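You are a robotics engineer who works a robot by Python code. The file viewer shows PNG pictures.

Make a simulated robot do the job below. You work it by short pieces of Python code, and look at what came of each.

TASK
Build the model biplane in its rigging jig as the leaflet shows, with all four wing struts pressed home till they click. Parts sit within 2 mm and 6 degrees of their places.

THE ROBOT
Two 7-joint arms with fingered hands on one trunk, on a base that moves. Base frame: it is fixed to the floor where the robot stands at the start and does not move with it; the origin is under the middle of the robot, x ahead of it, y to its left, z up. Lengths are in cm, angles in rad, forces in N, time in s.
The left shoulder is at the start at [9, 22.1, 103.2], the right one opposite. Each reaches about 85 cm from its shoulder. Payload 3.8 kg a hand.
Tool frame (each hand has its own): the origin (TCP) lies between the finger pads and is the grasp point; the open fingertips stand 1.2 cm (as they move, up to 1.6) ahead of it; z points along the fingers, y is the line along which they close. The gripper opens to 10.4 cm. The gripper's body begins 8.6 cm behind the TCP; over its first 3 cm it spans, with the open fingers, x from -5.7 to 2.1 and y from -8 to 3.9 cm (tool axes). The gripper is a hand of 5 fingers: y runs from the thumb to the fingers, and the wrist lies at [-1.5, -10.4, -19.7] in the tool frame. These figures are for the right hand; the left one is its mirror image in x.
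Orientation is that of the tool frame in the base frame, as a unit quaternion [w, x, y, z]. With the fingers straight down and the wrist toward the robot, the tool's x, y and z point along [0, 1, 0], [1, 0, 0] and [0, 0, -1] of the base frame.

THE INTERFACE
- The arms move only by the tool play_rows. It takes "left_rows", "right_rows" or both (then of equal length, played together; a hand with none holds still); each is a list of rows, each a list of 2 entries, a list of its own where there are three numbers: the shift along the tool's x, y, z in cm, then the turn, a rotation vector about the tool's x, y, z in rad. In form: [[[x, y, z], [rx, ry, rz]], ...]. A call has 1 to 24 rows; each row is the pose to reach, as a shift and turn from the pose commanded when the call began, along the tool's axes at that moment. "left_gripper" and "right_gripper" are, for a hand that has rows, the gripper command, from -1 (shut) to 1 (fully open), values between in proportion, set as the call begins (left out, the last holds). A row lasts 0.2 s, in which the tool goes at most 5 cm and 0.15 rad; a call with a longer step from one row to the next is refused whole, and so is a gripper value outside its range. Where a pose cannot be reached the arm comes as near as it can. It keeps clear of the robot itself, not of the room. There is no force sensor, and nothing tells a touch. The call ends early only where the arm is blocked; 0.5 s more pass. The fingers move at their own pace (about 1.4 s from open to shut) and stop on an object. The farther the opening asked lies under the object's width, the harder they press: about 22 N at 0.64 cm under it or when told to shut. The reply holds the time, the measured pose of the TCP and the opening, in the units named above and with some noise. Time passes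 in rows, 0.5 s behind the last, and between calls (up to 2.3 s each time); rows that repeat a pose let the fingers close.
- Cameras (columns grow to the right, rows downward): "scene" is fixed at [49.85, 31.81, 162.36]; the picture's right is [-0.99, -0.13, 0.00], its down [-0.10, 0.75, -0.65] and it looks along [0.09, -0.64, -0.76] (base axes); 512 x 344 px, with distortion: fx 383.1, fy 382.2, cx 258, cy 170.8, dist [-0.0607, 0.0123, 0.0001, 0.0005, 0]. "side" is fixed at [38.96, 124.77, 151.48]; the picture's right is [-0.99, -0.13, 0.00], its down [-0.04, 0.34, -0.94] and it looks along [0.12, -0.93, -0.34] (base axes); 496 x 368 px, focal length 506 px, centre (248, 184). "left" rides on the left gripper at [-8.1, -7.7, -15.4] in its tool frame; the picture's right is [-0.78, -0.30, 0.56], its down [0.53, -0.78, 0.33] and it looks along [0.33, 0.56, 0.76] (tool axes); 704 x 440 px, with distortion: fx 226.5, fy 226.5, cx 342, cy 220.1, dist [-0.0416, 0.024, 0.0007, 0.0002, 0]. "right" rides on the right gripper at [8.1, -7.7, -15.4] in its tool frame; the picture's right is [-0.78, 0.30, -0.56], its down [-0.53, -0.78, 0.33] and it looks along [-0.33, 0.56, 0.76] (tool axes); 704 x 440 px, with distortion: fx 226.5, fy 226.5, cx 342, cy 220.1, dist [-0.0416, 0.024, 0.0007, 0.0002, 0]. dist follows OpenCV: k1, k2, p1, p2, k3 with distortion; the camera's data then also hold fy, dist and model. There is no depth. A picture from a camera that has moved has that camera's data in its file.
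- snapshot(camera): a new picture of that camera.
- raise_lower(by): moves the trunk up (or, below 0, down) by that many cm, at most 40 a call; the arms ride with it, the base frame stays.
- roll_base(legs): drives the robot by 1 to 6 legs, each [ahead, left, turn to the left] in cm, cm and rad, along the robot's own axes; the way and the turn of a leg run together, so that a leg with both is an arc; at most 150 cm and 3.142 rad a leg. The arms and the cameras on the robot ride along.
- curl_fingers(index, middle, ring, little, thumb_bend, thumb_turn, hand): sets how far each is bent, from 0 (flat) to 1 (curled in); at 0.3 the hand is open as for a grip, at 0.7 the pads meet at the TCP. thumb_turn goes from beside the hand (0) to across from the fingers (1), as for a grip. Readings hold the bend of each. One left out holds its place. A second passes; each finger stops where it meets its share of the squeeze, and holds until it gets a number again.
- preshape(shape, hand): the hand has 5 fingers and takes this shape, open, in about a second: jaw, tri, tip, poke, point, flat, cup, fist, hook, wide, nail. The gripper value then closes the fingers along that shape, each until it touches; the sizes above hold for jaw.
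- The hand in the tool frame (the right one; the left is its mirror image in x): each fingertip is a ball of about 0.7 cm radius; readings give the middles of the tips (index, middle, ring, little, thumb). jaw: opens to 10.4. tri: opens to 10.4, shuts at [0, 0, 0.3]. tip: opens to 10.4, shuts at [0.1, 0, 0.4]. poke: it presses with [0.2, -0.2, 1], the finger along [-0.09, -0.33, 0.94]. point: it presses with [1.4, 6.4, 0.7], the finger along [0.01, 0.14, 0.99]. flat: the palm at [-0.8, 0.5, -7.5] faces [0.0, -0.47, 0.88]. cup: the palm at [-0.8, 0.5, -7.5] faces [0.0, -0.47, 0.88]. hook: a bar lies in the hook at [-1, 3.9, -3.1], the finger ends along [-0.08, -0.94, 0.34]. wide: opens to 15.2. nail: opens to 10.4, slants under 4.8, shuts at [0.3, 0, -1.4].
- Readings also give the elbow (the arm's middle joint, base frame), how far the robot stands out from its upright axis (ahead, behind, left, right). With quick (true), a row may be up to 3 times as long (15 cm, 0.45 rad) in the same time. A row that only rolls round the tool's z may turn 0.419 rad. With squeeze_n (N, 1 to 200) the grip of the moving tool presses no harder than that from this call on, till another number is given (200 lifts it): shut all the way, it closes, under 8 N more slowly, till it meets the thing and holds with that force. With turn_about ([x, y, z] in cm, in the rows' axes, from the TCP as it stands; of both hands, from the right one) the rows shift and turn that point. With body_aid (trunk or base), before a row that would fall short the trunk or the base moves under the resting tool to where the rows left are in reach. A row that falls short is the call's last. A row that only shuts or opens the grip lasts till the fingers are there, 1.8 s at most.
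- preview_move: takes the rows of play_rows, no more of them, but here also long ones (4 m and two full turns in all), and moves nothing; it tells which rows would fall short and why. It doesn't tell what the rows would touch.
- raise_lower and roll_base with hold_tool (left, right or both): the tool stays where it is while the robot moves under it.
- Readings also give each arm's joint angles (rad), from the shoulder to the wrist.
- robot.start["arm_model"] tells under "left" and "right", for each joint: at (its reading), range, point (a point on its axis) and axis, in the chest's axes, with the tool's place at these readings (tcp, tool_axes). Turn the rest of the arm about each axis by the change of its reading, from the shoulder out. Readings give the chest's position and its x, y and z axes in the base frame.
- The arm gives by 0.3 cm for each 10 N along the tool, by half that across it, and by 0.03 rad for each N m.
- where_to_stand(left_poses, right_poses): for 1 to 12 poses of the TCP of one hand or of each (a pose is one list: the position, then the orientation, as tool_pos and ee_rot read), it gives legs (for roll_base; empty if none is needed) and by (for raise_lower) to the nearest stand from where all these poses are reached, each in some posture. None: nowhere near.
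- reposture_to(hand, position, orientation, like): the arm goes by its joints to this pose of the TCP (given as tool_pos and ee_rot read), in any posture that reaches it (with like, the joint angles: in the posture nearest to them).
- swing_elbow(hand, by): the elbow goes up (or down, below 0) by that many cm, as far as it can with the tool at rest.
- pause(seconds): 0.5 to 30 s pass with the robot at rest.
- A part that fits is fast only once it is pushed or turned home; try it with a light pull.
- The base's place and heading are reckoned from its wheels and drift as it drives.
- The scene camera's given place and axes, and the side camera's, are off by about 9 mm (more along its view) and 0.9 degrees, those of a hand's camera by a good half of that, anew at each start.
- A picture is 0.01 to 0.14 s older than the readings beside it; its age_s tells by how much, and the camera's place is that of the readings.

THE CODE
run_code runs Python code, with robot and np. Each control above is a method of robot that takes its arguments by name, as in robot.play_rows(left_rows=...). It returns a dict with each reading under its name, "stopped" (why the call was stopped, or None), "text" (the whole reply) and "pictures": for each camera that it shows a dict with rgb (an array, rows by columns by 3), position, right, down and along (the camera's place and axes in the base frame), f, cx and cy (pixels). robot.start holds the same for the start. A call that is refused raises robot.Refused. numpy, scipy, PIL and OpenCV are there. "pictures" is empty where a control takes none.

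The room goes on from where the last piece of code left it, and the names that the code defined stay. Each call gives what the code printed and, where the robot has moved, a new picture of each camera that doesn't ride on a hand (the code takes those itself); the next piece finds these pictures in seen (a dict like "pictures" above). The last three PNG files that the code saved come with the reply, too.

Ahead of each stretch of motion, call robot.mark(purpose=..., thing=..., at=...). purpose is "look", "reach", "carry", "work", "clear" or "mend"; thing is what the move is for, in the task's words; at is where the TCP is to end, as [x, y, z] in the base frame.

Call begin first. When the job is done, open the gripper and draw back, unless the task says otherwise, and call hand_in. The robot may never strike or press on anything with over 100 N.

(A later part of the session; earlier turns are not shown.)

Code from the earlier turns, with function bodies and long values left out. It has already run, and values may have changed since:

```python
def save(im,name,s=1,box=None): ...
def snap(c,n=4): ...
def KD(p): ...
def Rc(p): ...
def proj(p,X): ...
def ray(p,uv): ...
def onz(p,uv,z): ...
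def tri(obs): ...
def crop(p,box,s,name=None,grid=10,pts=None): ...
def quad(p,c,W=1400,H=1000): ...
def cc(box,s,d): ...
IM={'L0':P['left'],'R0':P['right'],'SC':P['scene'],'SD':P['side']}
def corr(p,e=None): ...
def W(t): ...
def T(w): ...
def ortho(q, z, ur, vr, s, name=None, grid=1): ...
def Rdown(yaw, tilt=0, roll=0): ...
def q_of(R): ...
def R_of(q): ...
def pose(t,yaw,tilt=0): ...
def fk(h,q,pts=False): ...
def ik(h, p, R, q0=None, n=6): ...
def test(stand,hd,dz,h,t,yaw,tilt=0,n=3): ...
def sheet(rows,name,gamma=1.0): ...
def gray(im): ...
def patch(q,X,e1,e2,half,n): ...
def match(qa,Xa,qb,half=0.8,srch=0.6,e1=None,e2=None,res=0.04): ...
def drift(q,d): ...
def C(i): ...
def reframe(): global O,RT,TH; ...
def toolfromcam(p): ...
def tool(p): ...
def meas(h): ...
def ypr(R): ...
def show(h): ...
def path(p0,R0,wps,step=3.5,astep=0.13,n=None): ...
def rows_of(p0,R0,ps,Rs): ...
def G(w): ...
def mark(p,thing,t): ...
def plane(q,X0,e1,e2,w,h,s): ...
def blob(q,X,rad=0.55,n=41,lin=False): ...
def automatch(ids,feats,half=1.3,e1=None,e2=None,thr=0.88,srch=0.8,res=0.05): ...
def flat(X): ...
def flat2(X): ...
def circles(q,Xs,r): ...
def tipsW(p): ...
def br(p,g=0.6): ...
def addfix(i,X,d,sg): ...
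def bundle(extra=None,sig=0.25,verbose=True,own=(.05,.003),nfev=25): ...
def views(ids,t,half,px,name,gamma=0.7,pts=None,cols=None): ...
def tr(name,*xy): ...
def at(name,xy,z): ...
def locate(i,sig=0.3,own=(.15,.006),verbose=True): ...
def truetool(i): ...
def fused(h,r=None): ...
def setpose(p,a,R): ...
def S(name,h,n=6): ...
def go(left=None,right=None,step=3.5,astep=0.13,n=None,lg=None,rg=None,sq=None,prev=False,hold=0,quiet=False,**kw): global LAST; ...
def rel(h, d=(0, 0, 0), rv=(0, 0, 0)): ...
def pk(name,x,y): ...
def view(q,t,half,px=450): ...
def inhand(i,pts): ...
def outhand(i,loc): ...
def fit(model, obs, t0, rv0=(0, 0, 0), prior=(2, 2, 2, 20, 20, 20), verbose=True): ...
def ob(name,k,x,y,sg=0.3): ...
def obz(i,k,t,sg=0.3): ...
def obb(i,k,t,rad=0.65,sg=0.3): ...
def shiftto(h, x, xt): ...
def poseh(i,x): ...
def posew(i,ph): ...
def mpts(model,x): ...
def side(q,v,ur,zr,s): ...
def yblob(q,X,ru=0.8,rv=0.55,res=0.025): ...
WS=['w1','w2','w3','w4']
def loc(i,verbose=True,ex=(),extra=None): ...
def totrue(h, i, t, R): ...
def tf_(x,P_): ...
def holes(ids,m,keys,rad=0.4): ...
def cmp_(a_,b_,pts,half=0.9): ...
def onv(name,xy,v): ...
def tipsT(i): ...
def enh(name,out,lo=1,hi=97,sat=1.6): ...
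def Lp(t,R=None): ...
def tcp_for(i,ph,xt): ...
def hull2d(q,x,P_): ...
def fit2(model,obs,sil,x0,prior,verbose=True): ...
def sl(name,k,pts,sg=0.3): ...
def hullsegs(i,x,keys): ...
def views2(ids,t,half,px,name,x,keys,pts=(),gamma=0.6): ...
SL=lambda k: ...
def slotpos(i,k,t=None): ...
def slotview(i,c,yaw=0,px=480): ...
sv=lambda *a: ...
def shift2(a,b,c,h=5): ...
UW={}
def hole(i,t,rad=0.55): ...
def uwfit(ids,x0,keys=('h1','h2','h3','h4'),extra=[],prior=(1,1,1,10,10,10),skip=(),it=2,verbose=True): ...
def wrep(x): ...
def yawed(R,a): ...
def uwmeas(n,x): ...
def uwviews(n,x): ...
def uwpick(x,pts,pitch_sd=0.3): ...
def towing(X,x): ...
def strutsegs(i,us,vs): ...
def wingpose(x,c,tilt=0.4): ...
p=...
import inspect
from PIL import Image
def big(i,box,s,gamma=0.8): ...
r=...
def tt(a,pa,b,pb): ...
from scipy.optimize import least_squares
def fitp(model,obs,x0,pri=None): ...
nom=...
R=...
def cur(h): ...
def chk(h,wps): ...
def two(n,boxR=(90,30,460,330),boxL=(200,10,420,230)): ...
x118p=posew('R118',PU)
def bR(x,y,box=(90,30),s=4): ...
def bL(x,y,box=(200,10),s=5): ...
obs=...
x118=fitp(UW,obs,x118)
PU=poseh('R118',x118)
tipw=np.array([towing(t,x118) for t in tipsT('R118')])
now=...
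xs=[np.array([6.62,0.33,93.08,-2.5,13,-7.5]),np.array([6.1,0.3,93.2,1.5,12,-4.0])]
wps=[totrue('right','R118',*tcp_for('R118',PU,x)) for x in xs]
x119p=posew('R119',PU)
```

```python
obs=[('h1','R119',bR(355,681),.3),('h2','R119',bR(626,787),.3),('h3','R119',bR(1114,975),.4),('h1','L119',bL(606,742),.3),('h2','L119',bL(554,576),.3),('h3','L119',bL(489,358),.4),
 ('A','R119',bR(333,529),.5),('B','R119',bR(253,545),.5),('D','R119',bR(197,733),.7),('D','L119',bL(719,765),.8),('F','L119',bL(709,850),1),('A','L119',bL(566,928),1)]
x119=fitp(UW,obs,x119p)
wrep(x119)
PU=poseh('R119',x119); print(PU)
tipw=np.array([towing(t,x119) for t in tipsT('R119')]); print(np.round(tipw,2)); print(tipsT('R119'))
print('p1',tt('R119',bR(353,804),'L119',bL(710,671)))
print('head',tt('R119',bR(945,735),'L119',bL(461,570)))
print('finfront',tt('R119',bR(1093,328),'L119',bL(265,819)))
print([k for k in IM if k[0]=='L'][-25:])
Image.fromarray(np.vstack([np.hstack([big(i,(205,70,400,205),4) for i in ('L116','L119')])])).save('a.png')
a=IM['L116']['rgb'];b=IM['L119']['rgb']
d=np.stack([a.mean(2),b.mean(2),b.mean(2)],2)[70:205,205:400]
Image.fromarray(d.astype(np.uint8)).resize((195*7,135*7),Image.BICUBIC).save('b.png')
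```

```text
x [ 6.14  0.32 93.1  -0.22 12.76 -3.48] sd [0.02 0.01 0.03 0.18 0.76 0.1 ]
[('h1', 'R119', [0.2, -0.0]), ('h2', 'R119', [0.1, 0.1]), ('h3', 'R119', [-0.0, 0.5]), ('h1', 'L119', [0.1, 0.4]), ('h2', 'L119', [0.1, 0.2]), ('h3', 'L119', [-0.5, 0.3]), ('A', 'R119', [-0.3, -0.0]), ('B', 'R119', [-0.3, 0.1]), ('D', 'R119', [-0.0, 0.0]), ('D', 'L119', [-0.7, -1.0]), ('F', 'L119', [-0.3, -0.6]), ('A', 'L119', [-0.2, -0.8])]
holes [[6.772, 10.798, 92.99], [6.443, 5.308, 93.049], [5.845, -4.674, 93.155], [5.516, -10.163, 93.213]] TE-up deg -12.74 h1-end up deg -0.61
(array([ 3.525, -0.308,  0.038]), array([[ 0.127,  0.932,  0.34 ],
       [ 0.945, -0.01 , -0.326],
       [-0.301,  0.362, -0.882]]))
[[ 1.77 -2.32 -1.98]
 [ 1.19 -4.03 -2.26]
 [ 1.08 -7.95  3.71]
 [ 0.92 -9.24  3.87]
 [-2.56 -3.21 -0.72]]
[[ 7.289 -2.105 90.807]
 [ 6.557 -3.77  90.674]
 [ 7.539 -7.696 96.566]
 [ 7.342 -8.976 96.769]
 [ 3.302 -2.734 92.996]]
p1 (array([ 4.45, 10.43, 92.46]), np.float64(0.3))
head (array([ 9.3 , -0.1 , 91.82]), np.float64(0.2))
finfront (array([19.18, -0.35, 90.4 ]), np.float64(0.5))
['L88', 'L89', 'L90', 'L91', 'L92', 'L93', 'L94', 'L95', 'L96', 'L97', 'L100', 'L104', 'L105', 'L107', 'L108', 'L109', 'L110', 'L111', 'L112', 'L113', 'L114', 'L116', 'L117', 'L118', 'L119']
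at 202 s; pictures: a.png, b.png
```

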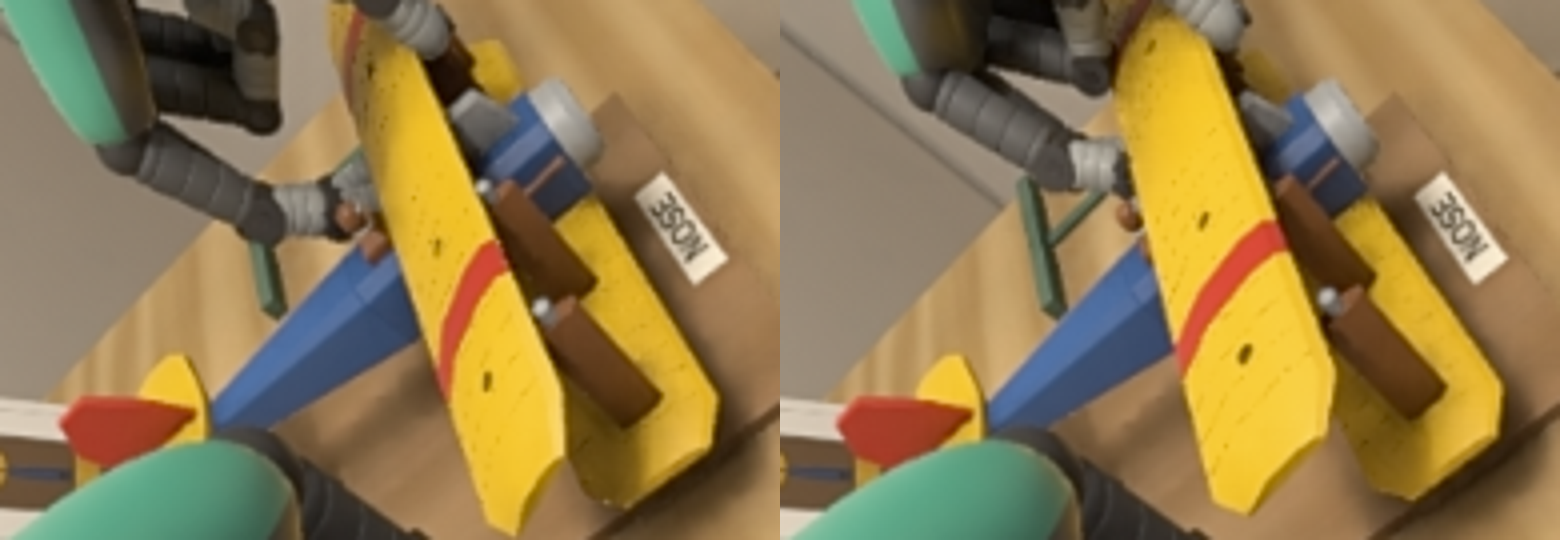

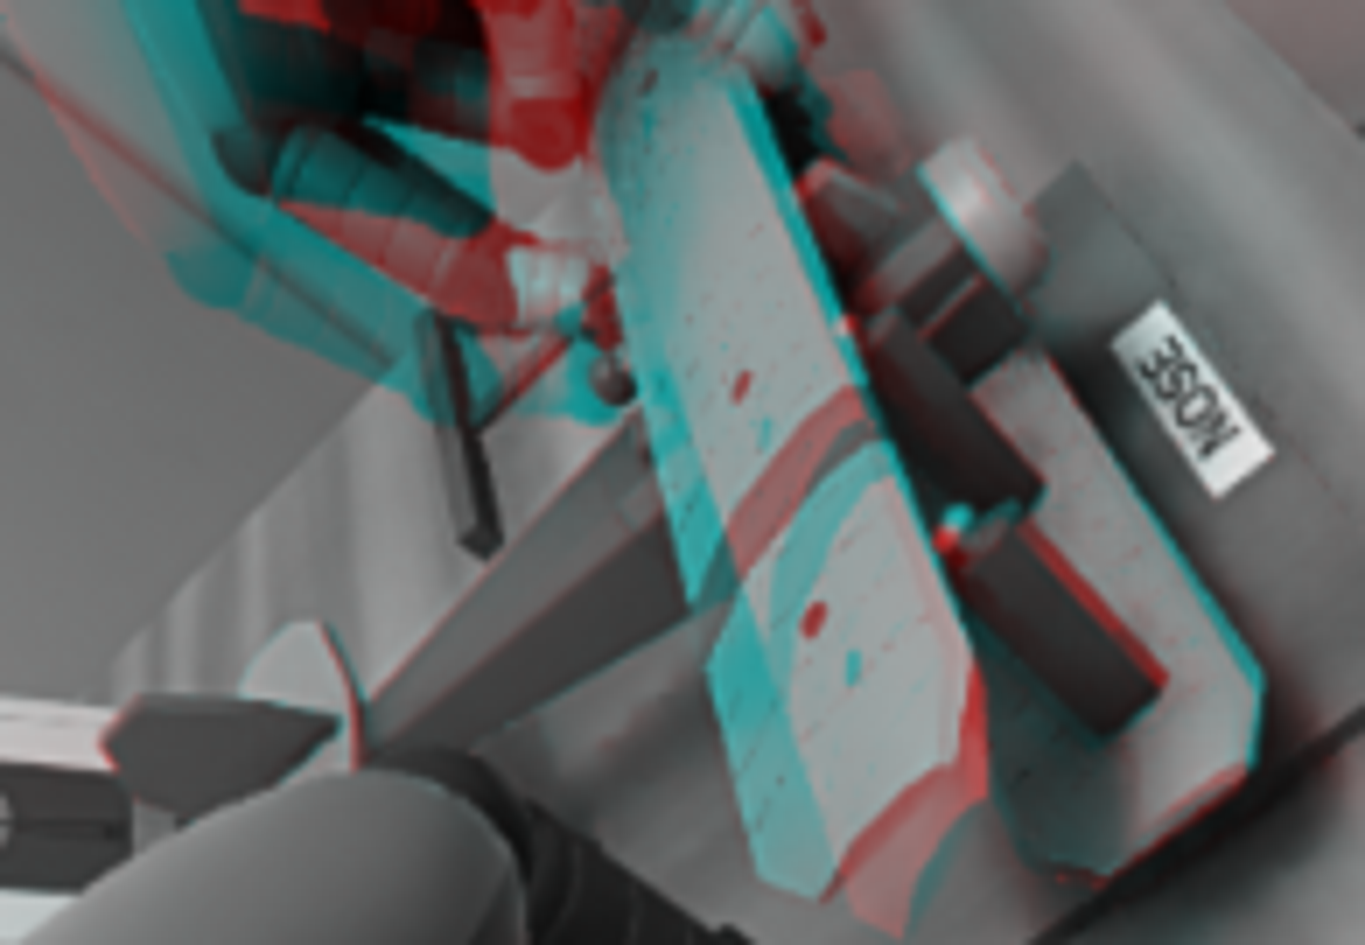

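```python
crop(IM['L119'],(315,75,395,205),10,'a.png')
crop(IM['L116'],(315,75,395,205),10,'b.png')
crop(IM['R119'],(165,215,345,305),8,'c.png')
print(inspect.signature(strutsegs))
r=strutsegs('L119',[4.45,4.65,5.0,5.2],[10.43,4.93,-5.07,-10.57]); print(type(r), np.shape(r))
```

```text
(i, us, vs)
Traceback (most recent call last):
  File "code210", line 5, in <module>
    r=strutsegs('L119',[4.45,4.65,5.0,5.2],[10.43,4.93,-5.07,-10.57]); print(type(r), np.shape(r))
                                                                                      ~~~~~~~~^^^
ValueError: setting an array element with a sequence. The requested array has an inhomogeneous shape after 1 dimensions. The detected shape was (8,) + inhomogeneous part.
at 202 s; pictures: a.png, b.png, c.png
```

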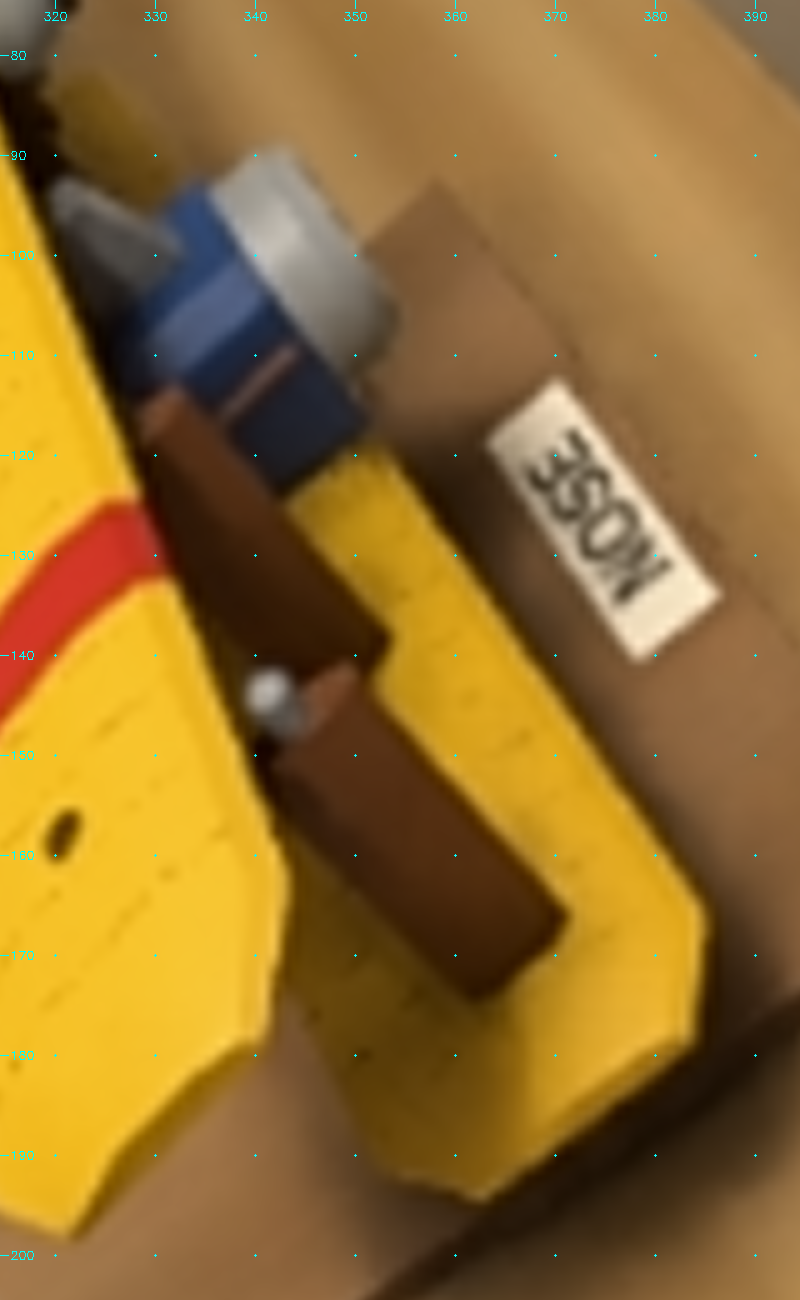

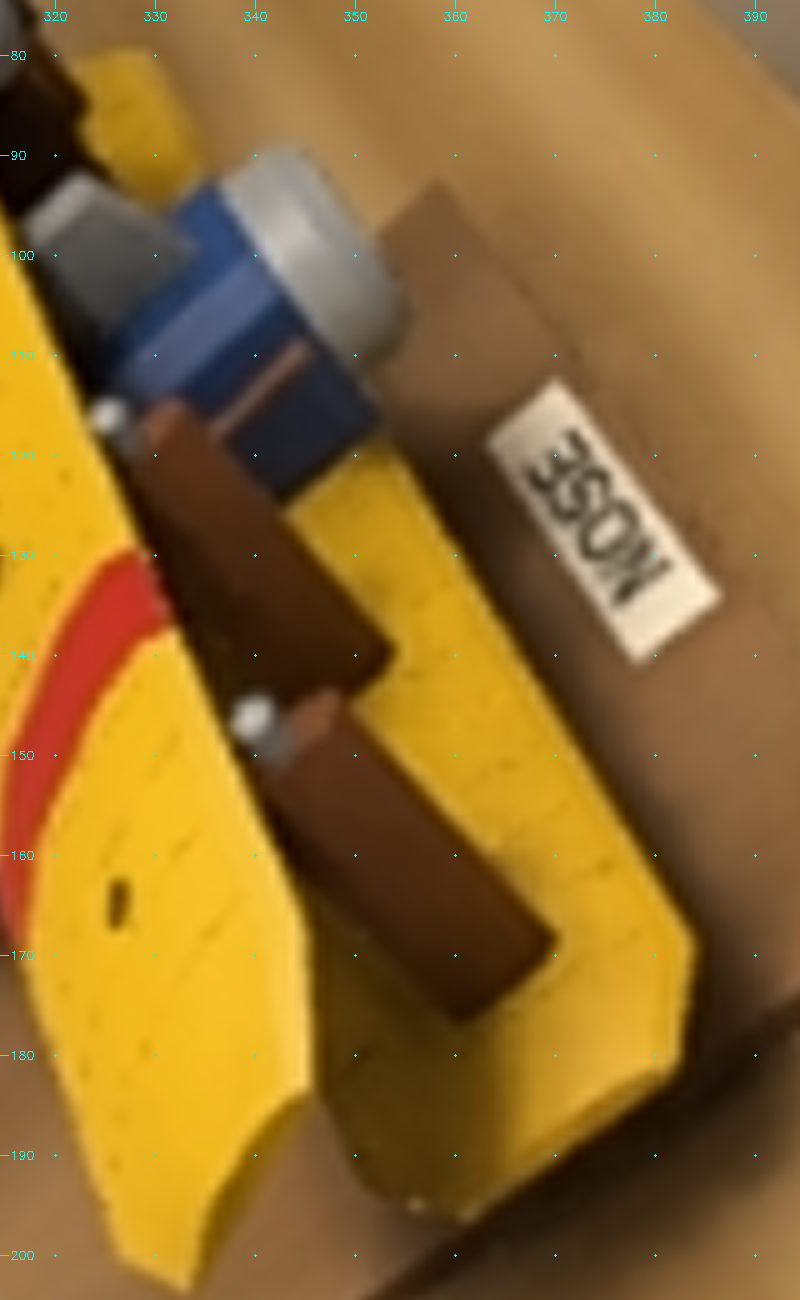

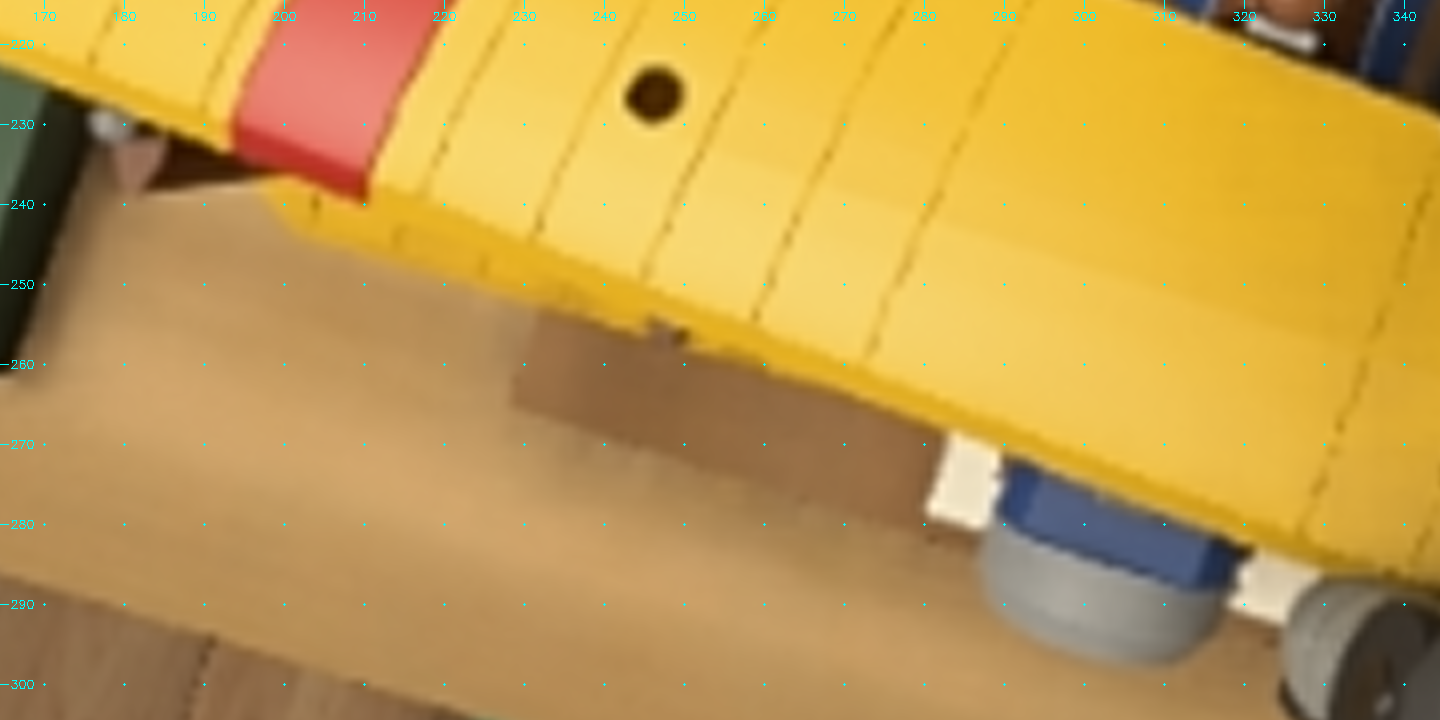

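```python
def cL(x,y): return (315+(x-5)/10,75+(y-5)/10)
prs=[((255,718),(268,692),92.47),((561,940),(571,916),87.42),((465,1022),(478,1000),87.42),((396,651),(392,639),87.42),((180,400),(175,386),91.97),((697,945),(708,920),87.15),((678,1075),(692,1047),87.15),((150,52),(112,78),87.15),((335,690),(350,663),91.97)]
A_=[];B_=[]
for a,b,z in prs:
    Xa=T(onz(C('L116'),cL(*a),z));Xb=T(onz(C('L119'),cL(*b),z)); print(np.round(Xa,2),np.round(Xb-Xa,2)); A_.append(Xa);B_.append(Xb)
def planar(A_,B_,wt=None,c=np.array([4.735,0])):
    A_=np.array(A_)[:,:2];B_=np.array(B_)[:,:2]
    if wt is None: wt=np.ones(len(A_))
    def f(p):
        a=np.radians(p[2]);R=np.array([[np.cos(a),-np.sin(a)],[np.sin(a),np.cos(a)]])
        return ((((A_-c)@R.T+c+p[:2])-B_)*np.array(wt)[:,None]).ravel()
    s=least_squares(f,np.zeros(3)); return s.x
p=planar(A_,B_,[1,1,1,.7,.7,1,1,.2,1]); print(p)
a=np.radians(p[2]);R=np.array([[np.cos(a),-np.sin(a)],[np.sin(a),np.cos(a)]])
pins0=np.array([(4.72,10.61),(4.63,5.14),(4.5,-4.85),(4.45,-10.35)])
print((pins0-[4.735,0])@R.T+[4.735,0]+p[:2])
print(T(onz(C('R119'),(165+(110-4)/8,215+(123-4)/8),92.47)))
```

```text
[[ 4.71 10.59 92.47]] [[-0.23 -0.16  0.  ]]
[[ 4.01 10.58 87.42]] [[-0.23 -0.19  0.  ]]
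[[ 5.39 10.7  87.42]] [[-0.25 -0.14  0.  ]]
[[ 4.    5.02 87.42]] [[-0.03 -0.22  0.  ]]
[[ 3.99  4.96 91.97]] [[-0.03 -0.26  0.  ]]
[[ 2.82 11.57 87.15]] [[-0.24 -0.18  0.  ]]
[[ 3.69 12.87 87.15]] [[-0.27 -0.19  0.  ]]
[[  2.64 -10.94  87.15]] [[ 0.73 -0.26  0.  ]]
[[ 4.01 10.41 91.97]] [[-0.25 -0.16  0.  ]]
Traceback (most recent call last):
  File "code211", line 13, in <module>
    p=planar(A_,B_,[1,1,1,.7,.7,1,1,.2,1]); print(p)
  File "code211", line 12, in planar
    s=least_squares(f,np.zeros(3)); return s.x
  File "code211", line 11, in f
    return ((((A_-c)@R.T+c+p[:2])-B_)*np.array(wt)[:,None]).ravel()
               ~~^~
ValueError: operands could not be broadcast together with shapes (9,1,3) (2,)
at 202 s; pictures: none, as the robot has not moved
```

```python
A_=[np.ravel(a) for a in A_];B_=[np.ravel(b) for b in B_]
p=planar(A_,B_,[1,1,1,.7,.7,1,1,.2,1]); print(p)
a=np.radians(p[2]);R=np.array([[np.cos(a),-np.sin(a)],[np.sin(a),np.cos(a)]])
pins0=np.array([(4.72,10.61),(4.63,5.14),(4.5,-4.85),(4.45,-10.35)])
print((pins0-[4.735,0])@R.T+[4.735,0]+p[:2])
print(T(onz(C('R119'),(165+(110-4)/8,215+(123-4)/8),92.47)))
for pt in [(300,237),(500,297),(760,367)]: print(T(onz(C('R119'),(165+(pt[0]-4)/8,215+(pt[1]-4)/8),87.15)))
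```

```text
[ 0.146 -0.15   2.008]
[[  4.494  10.453]
 [  4.596   4.983]
 [  4.816  -5.005]
 [  4.959 -10.504]]
[[ 4.487 10.393 92.47 ]]
[[ 2.632 10.944 87.15 ]]
[[ 2.681  8.328 87.15 ]]
[[ 2.838  4.943 87.15 ]]
at 202 s; pictures: none, as the robot has not moved
```

```python
PINS=np.array([(4.49,10.44,92.47),(4.60,4.97,92.47),(4.82,-5.02,92.47),(4.96,-10.52,92.47)])
xs=[np.array([5.75,0.2,93.55,0,8,-1.5]),np.array([4.78,-0.03,93.75,0,0,1.27])]
wps=[totrue('right','R119',*tcp_for('R119',PU,x)) for x in xs]
chk('right',wps)
for x in xs:
    tp=np.array([tf_(x,t) for t in tipw]); print(' idx',np.round(tp[0],2),'mid',np.round(tp[1],2),'thumb',np.round(tp[4],2), 'pins',np.round([towing(p_,x) for p_ in PINS],2).tolist())
go(right=wps,step=0.3,astep=0.04,prev=True)
mark('carry','upper wing',wps[-1][0])
go(right=wps,step=0.3,astep=0.04,hold=1)
S('R120','right');S('L120','left')
loc('R120',ex=WS);loc('L120',ex=WS)
two(120)
x120p=posew('R120',PU); print(x120p)
uwviews(120,x120p)
```

```text
d [-0.18 -0.13  0.39] rot(T) deg [ 0.3 -4.8  2. ]
  d [-0.82 -0.37  0.55] rot(T) deg [  0.4 -12.8   4.7]
 idx [ 7.16 -2.17 91.35] mid [ 6.5  -3.85 91.15] thumb [ 3.03 -2.95 93.2 ] pins [[-1.36, 10.21, -1.26], [-1.11, 4.74, -1.24], [-0.63, -5.24, -1.19], [-0.35, -10.73, -1.16]]
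 idx [ 6.6  -2.31 91.77] mid [ 6.06 -4.03 91.49] thumb [ 2.29 -3.3  93.03] pins [[-0.06, 10.47, -1.28], [-0.07, 5.0, -1.28], [-0.07, -4.99, -1.28], [-0.05, -10.49, -1.28]]
8 every row is in reach
right T [ 4.594 -3.303 92.57 ] ypr [ 0.65 19.11 21.34] err [ 0.133 -0.017  0.041] [ 0.04 -0.19 -0.1 ] w 2.8 q [ 1.87  0.83 -1.29  2.09  1.5  -1.43  1.43]
R120 n 9 rms 0.07 {} own [-0.07  -0.026 -0.036 -0.001  0.002  0.001] tool [ 4.598 -3.191 92.6  ] [ 0.762 19.068 21.445] minus given [0.003 0.112 0.03 ]
    []
L120 n 12 rms 0.10 {} own [ 0.035  0.058 -0.042  0.     0.002 -0.001] tool [ 9.288 20.571 91.267] [-90.143  -0.081   0.044] minus given [0.021 0.077 0.01 ]
    ['n0']
[ 4.672  0.105 93.885  0.37   0.043  1.212]
at 204 s; pictures: scene, side, b.png, c.png, a.png
```

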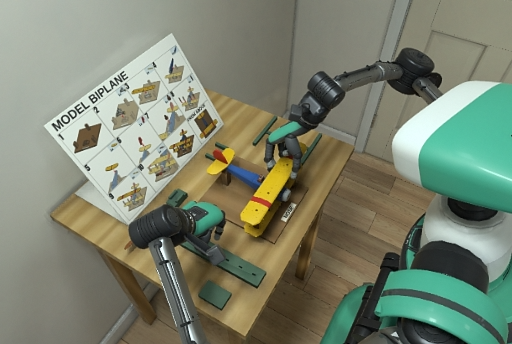

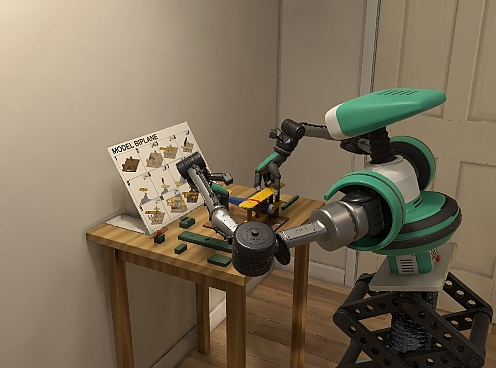

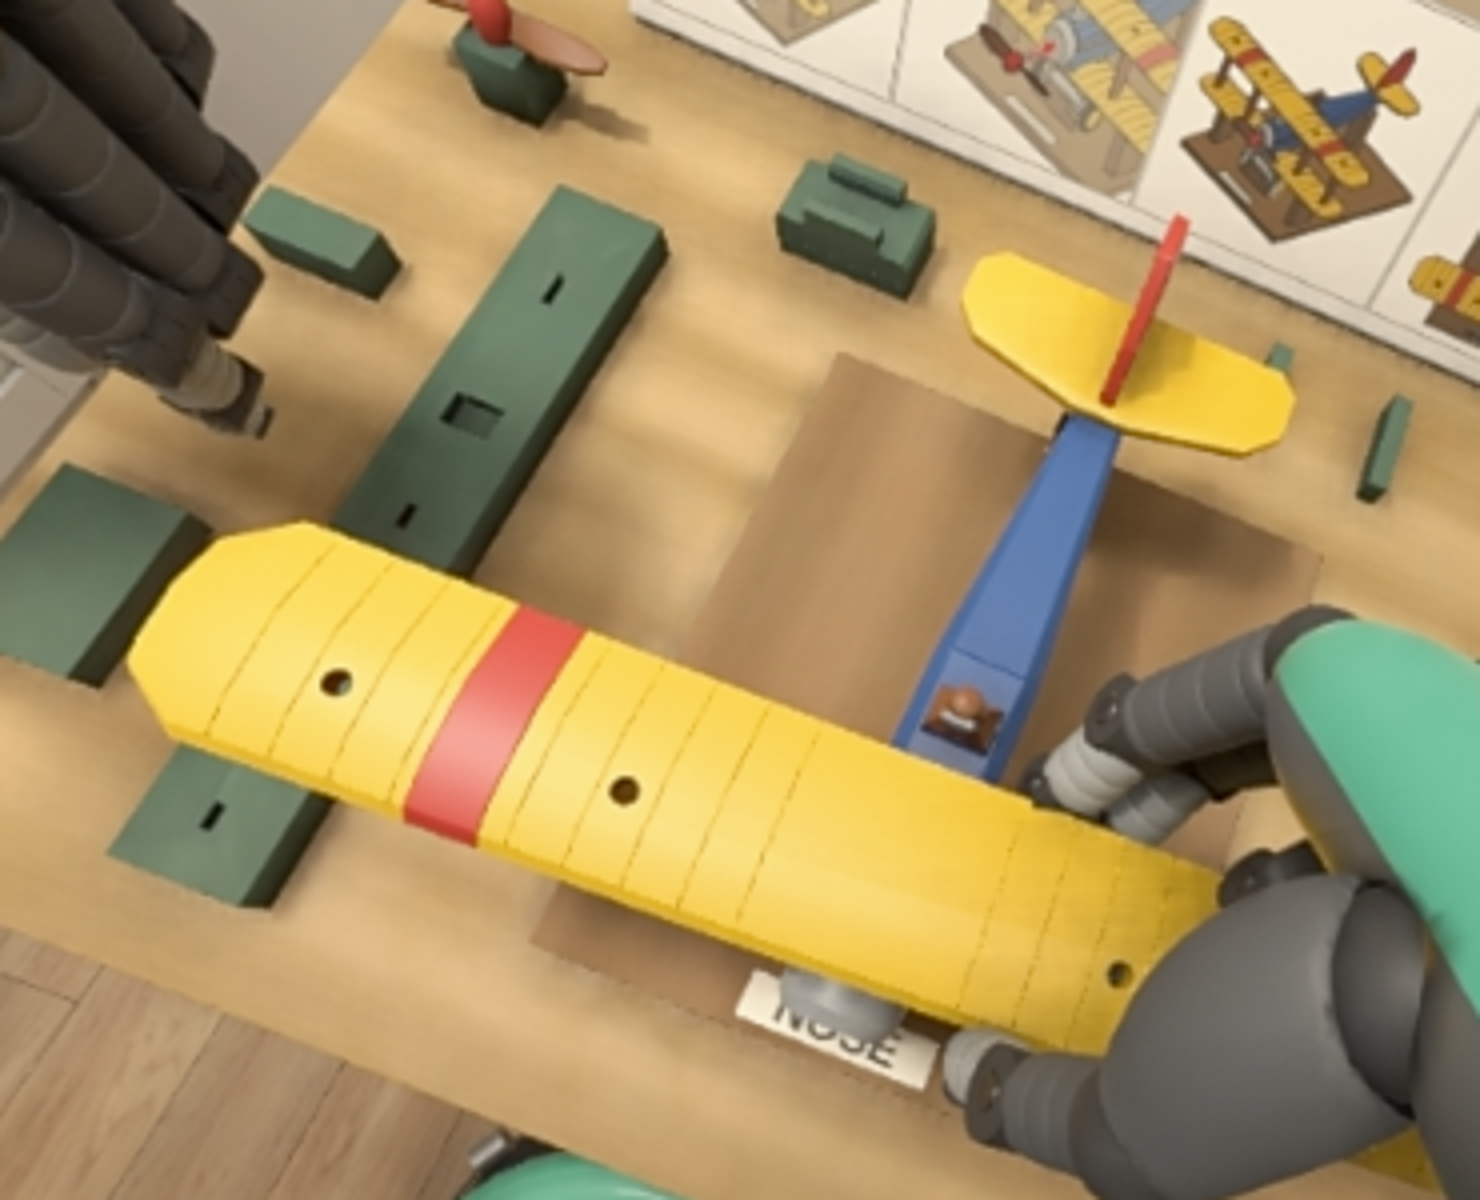

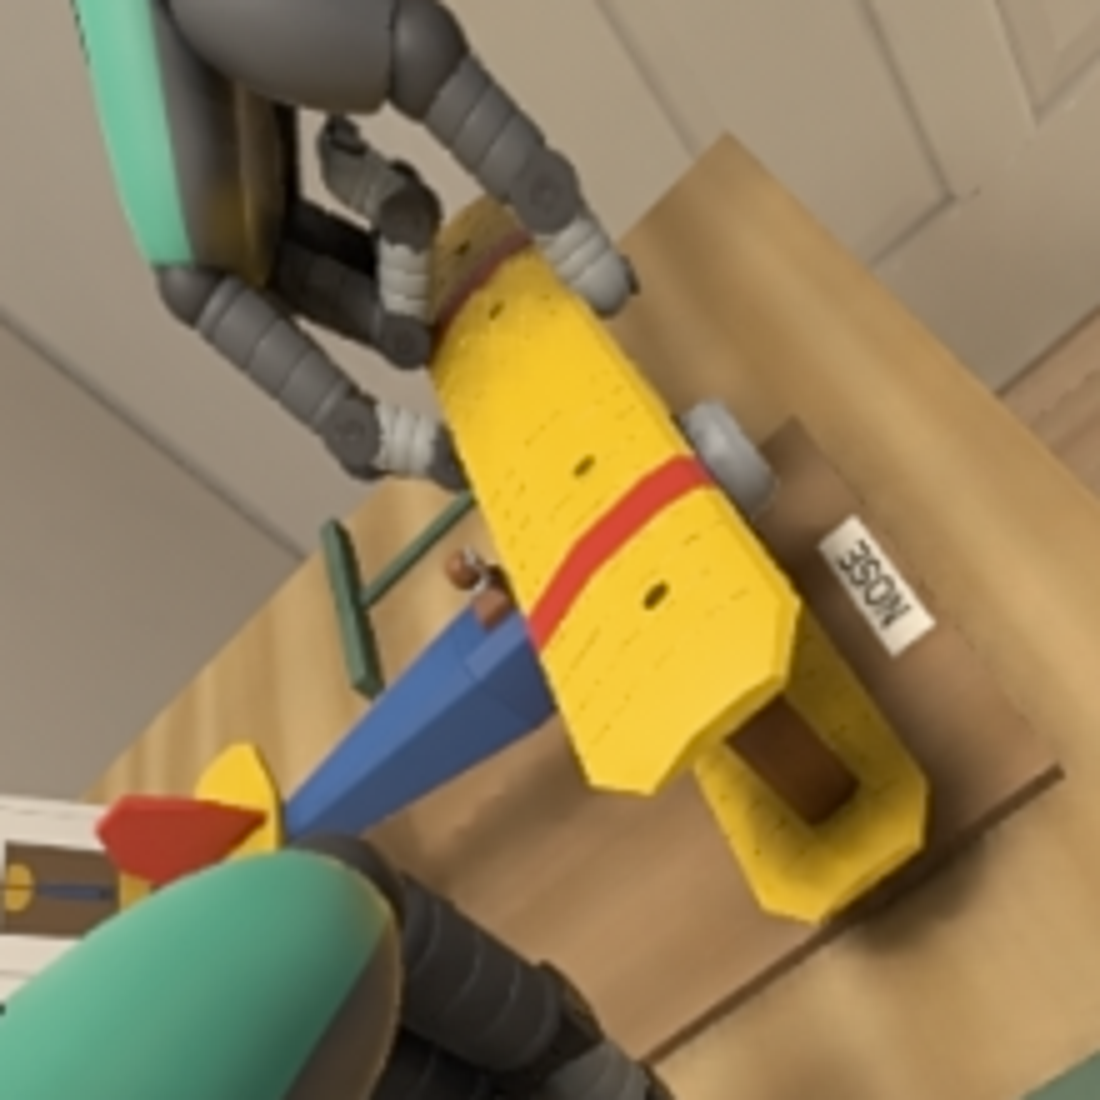

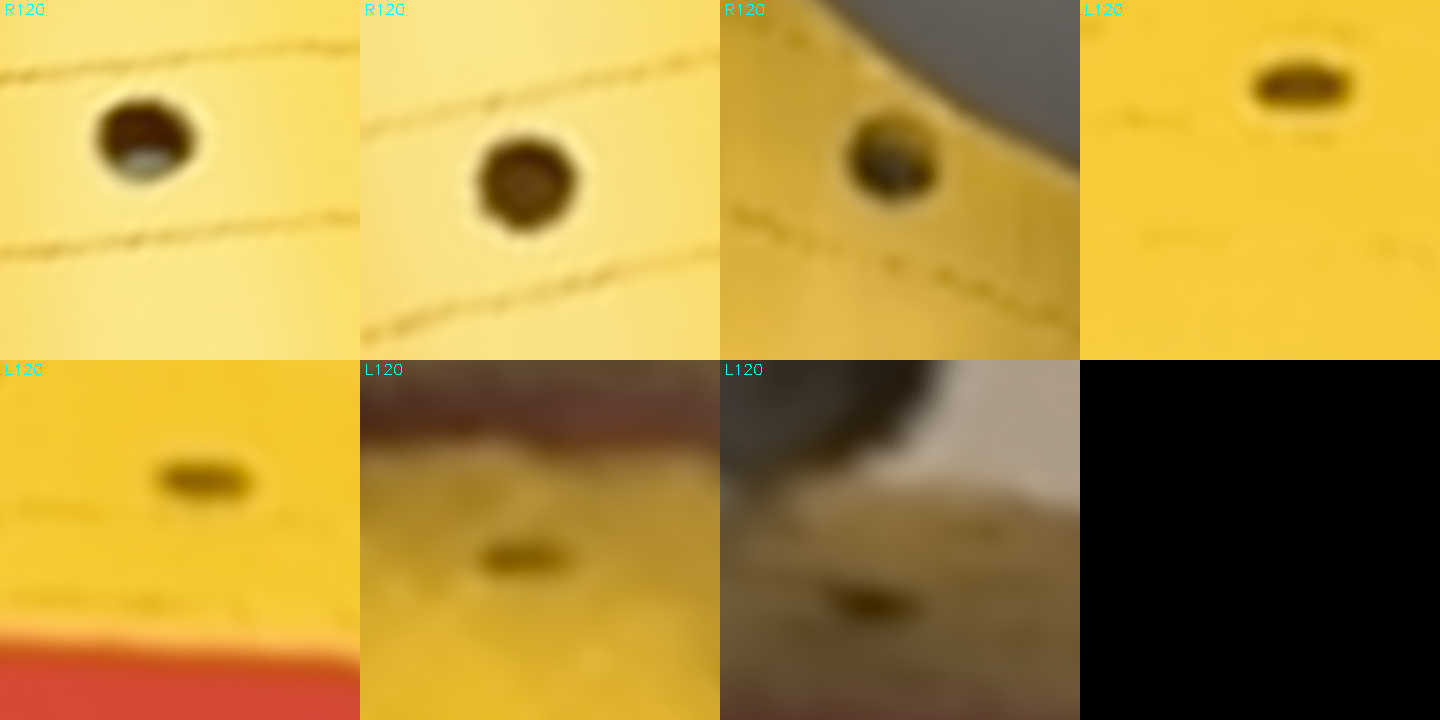

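```python
xq=uwpick(x120p,[(146,140),(527,184),(893,156),(1302,86),(204,480),(524,558),(873,604)],pitch_sd=1)
obs=[('h1','R120',bR(336,683),.3),('h2','R120',bR(624,790),.3),('h3','R120',bR(1119,973),.4),('h1','L120',bL(656,596),.3),('h2','L120',bL(584,466),.3),('h3','L120',bL(495,310),.4),('h4','L120',bL(461,248),.4),
 ('A','R120',bR(305,521),.5),('B','R120',bR(217,540),.5),('D','R120',bR(170,735),.7),('D','L120',bL(802,602),.8),('F','L120',bL(787,685),1),('A','L120',bL(589,785),1),('B','L120',bL(653,796),1)]
x120=fitp(UW,obs,x120p); wrep(x120)
print(poseh('R120',x120))
print(np.round([towing(t,x120) for t in tipsT('R120')],2))
print(shift2('L119','L120',(371,166),6), shift2('L119','L120',(384,178),6))
```

```text
h1 ri [0.18 0.18] h2 ri [-0.06  0.04] h3 ri [-0.61 -0.05] h1 le [-0.19 -0.07] h2 le [-0.13  0.08] h3 le [ 0.07 -0.15] h4 le [-0.16  0.07] 
pose [ 4.662 -0.005 93.977  3.063  0.043  2.267] sd [0.008 0.01  0.012 0.085 1.    0.068]
holes [[4.247, 10.471, 94.538], [4.465, 4.983, 94.244], [4.86, -4.994, 93.71], [5.077, -10.482, 93.416]] TE-up deg 0.02 h1-end up deg 3.06
x [ 4.67  0.02 94.    2.85 -1.49  2.3 ] sd [0.01 0.01 0.02 0.11 0.71 0.08]
[('h1', 'R120', [0.2, 0.0]), ('h2', 'R120', [-0.2, 0.1]), ('h3', 'R120', [-0.3, 0.1]), ('h1', 'L120', [-0.0, 0.2]), ('h2', 'L120', [-0.2, 0.3]), ('h3', 'L120', [-0.1, -0.1]), ('h4', 'L120', [-0.2, -0.0]), ('A', 'R120', [-0.4, 0.2]), ('B', 'R120', [0.3, -0.1]), ('D', 'R120', [-0.0, 1.0]), ('D', 'L120', [-0.7, -0.8]), ('F', 'L120', [-0.1, -0.8]), ('A', 'L120', [-0.3, -0.6]), ('B', 'L120', [-1.0, -0.6])]
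holes [[4.246, 10.503, 94.515], [4.47, 5.015, 94.245], [4.877, -4.965, 93.754], [5.1, -10.454, 93.484]] TE-up deg 1.54 h1-end up deg 2.82
(array([ 3.49 , -0.345, -0.092]), array([[ 0.153,  0.943,  0.296],
       [ 0.936, -0.042, -0.35 ],
       [-0.318,  0.33 , -0.889]]))
[[ 1.78 -2.53 -2.11]
 [ 1.11 -4.08 -2.34]
 [ 0.82 -7.73  3.76]
 [ 0.75 -8.98  3.99]
 [-2.64 -3.12 -0.63]]
(np.float64(0.4), np.float64(0.1), 0.956) (np.float64(0.0), np.float64(0.6), 0.982)
at 204 s; pictures: none, as the robot has not moved
```

```python
x120=(x120+xq)/2; x120[4]=-1.2
PU=poseh('R120',x120)
xt=np.array([4.72,-0.03,93.55,0,0,1.27])
wps=[totrue('right','R120',*tcp_for('R120',PU,xt))]
chk('right',wps)
go(right=wps,n=3,hold=1)
S('R121','right');S('L121','left')
loc('R121',ex=WS);loc('L121',ex=WS)
x121p=posew('R121',PU); print(x121p)
uwviews(121,x121p)
```

```text
d [-0.03 -0.11 -0.27] rot(T) deg [-3.   1.2 -1. ]
right T [ 4.455 -3.38  92.22 ] ypr [-1.66 20.46 18.18] err [ 0.025  0.011 -0.041] [ 0.05  0.01 -0.33] w 2.8 q [ 1.89  0.79 -1.3   2.07  1.5  -1.48  1.45]
R121 n 9 rms 0.07 {} own [-0.082 -0.027 -0.056 -0.002  0.001  0.001] tool [ 4.461 -3.255 92.261] [-1.53  20.409 18.292] minus given [0.006 0.125 0.041]
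    []
L121 n 12 rms 0.10 {} own [ 0.034  0.061 -0.042  0.001  0.002 -0.   ] tool [ 9.294 20.579 91.263] [-90.167  -0.104   0.049] minus given [0.024 0.084 0.007]
    ['n0']
[ 4.632  0.01  93.48   0.01   0.187  1.05 ]
at 205 s; pictures: scene, side, a.png
```

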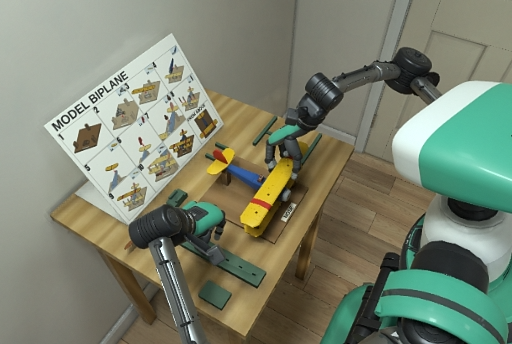

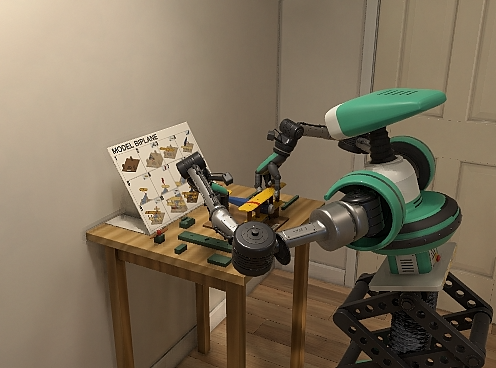

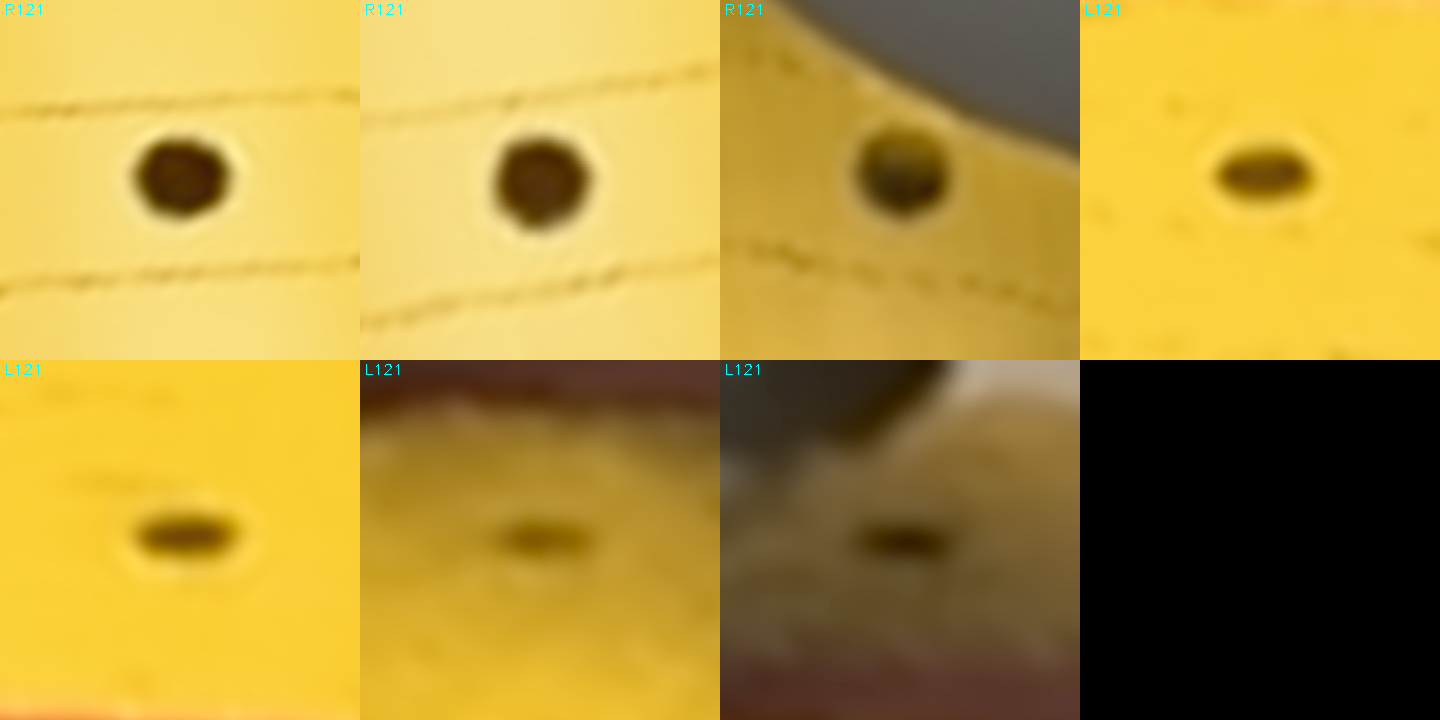

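```python
x121=uwpick(x121p,[(182,177),(542,182),(903,171),(1264,174),(186,536),(544,539),(904,541)],pitch_sd=0.5)
print(np.round([towing(p_,x121)-UW[h] for p_,h in zip(PINS,['h1','h2','h3','h4'])],2))
print(shift2('L119','L121',(371,166),6), shift2('L119','L121',(384,178),6))
```

```text
h1 ri [0.11 0.22] h2 ri [-0.07  0.17] h3 ri [-0.39 -0.05] h1 le [-0.25  0.02] h2 le [-0.26  0.07] h3 le [-0.07 -0.  ] h4 le [-0.03 -0.01] 
pose [ 4.622 -0.013 93.497  0.154  0.187  1.005] sd [0.008 0.01  0.012 0.083 0.5   0.063]
holes [[4.438, 10.486, 93.526], [4.535, 4.986, 93.511], [4.71, -5.012, 93.483], [4.807, -10.511, 93.468]] TE-up deg -0.19 h1-end up deg 0.16
[[ 0.05 -0.05 -1.06]
 [ 0.07 -0.02 -1.04]
 [ 0.11 -0.01 -1.01]
 [ 0.16 -0.01 -1.  ]]
(np.float64(0.5), np.float64(0.4), 0.955) (np.float64(0.0), np.float64(1.2), 0.956)
at 205 s; pictures: none, as the robot has not moved
```

```python
PU=poseh('R121',x121)
xt=x121+np.array([0.08,-0.01,-0.08,-0.1,0,0.2])
w1=totrue('right','R121',*tcp_for('R121',PU,xt))
w2=(w1[0]+np.array([0,0,-0.27]),w1[1])
chk('right',[w1,w2])
go(right=[w1,w2],step=0.14,hold=1)
S('R122','right');S('L122','left')
loc('R122',ex=WS);loc('L122',ex=WS)
x122p=posew('R122',PU); print(x122p)
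uwviews(122,x122p)
Image.fromarray(np.hstack([big(i,(300,75,400,205),7) for i in ('L119','L122')])).save('b.png')
```

```text
d [ 0.09 -0.01 -0.07] rot(T) deg [-0.1 -0.   0.2]
  d [ 0.09 -0.01 -0.34] rot(T) deg [-0.1 -0.   0.2]
right T [ 4.622 -3.426 91.873] ypr [-1.21 20.2  17.82] err [ 0.101 -0.022 -0.044] [-0.2  -0.25  0.05] w 2.8 q [ 1.88  0.79 -1.31  2.06  1.49 -1.48  1.44]
R122 n 9 rms 0.07 {} own [-0.06  -0.023 -0.034 -0.001  0.001  0.001] tool [ 4.628 -3.339 91.897] [-1.099 20.166 17.873] minus given [0.006 0.087 0.025]
    []
L122 n 12 rms 0.11 {} own [ 0.045  0.052 -0.038  0.     0.001 -0.001] tool [ 9.277 20.567 91.258] [-90.137  -0.104   0.055] minus given [0.007 0.071 0.002]
    ['n0']
[ 4.752 -0.087 93.111 -0.246 -0.043  1.58 ]
at 206 s; pictures: scene, side, a.png, b.png
```

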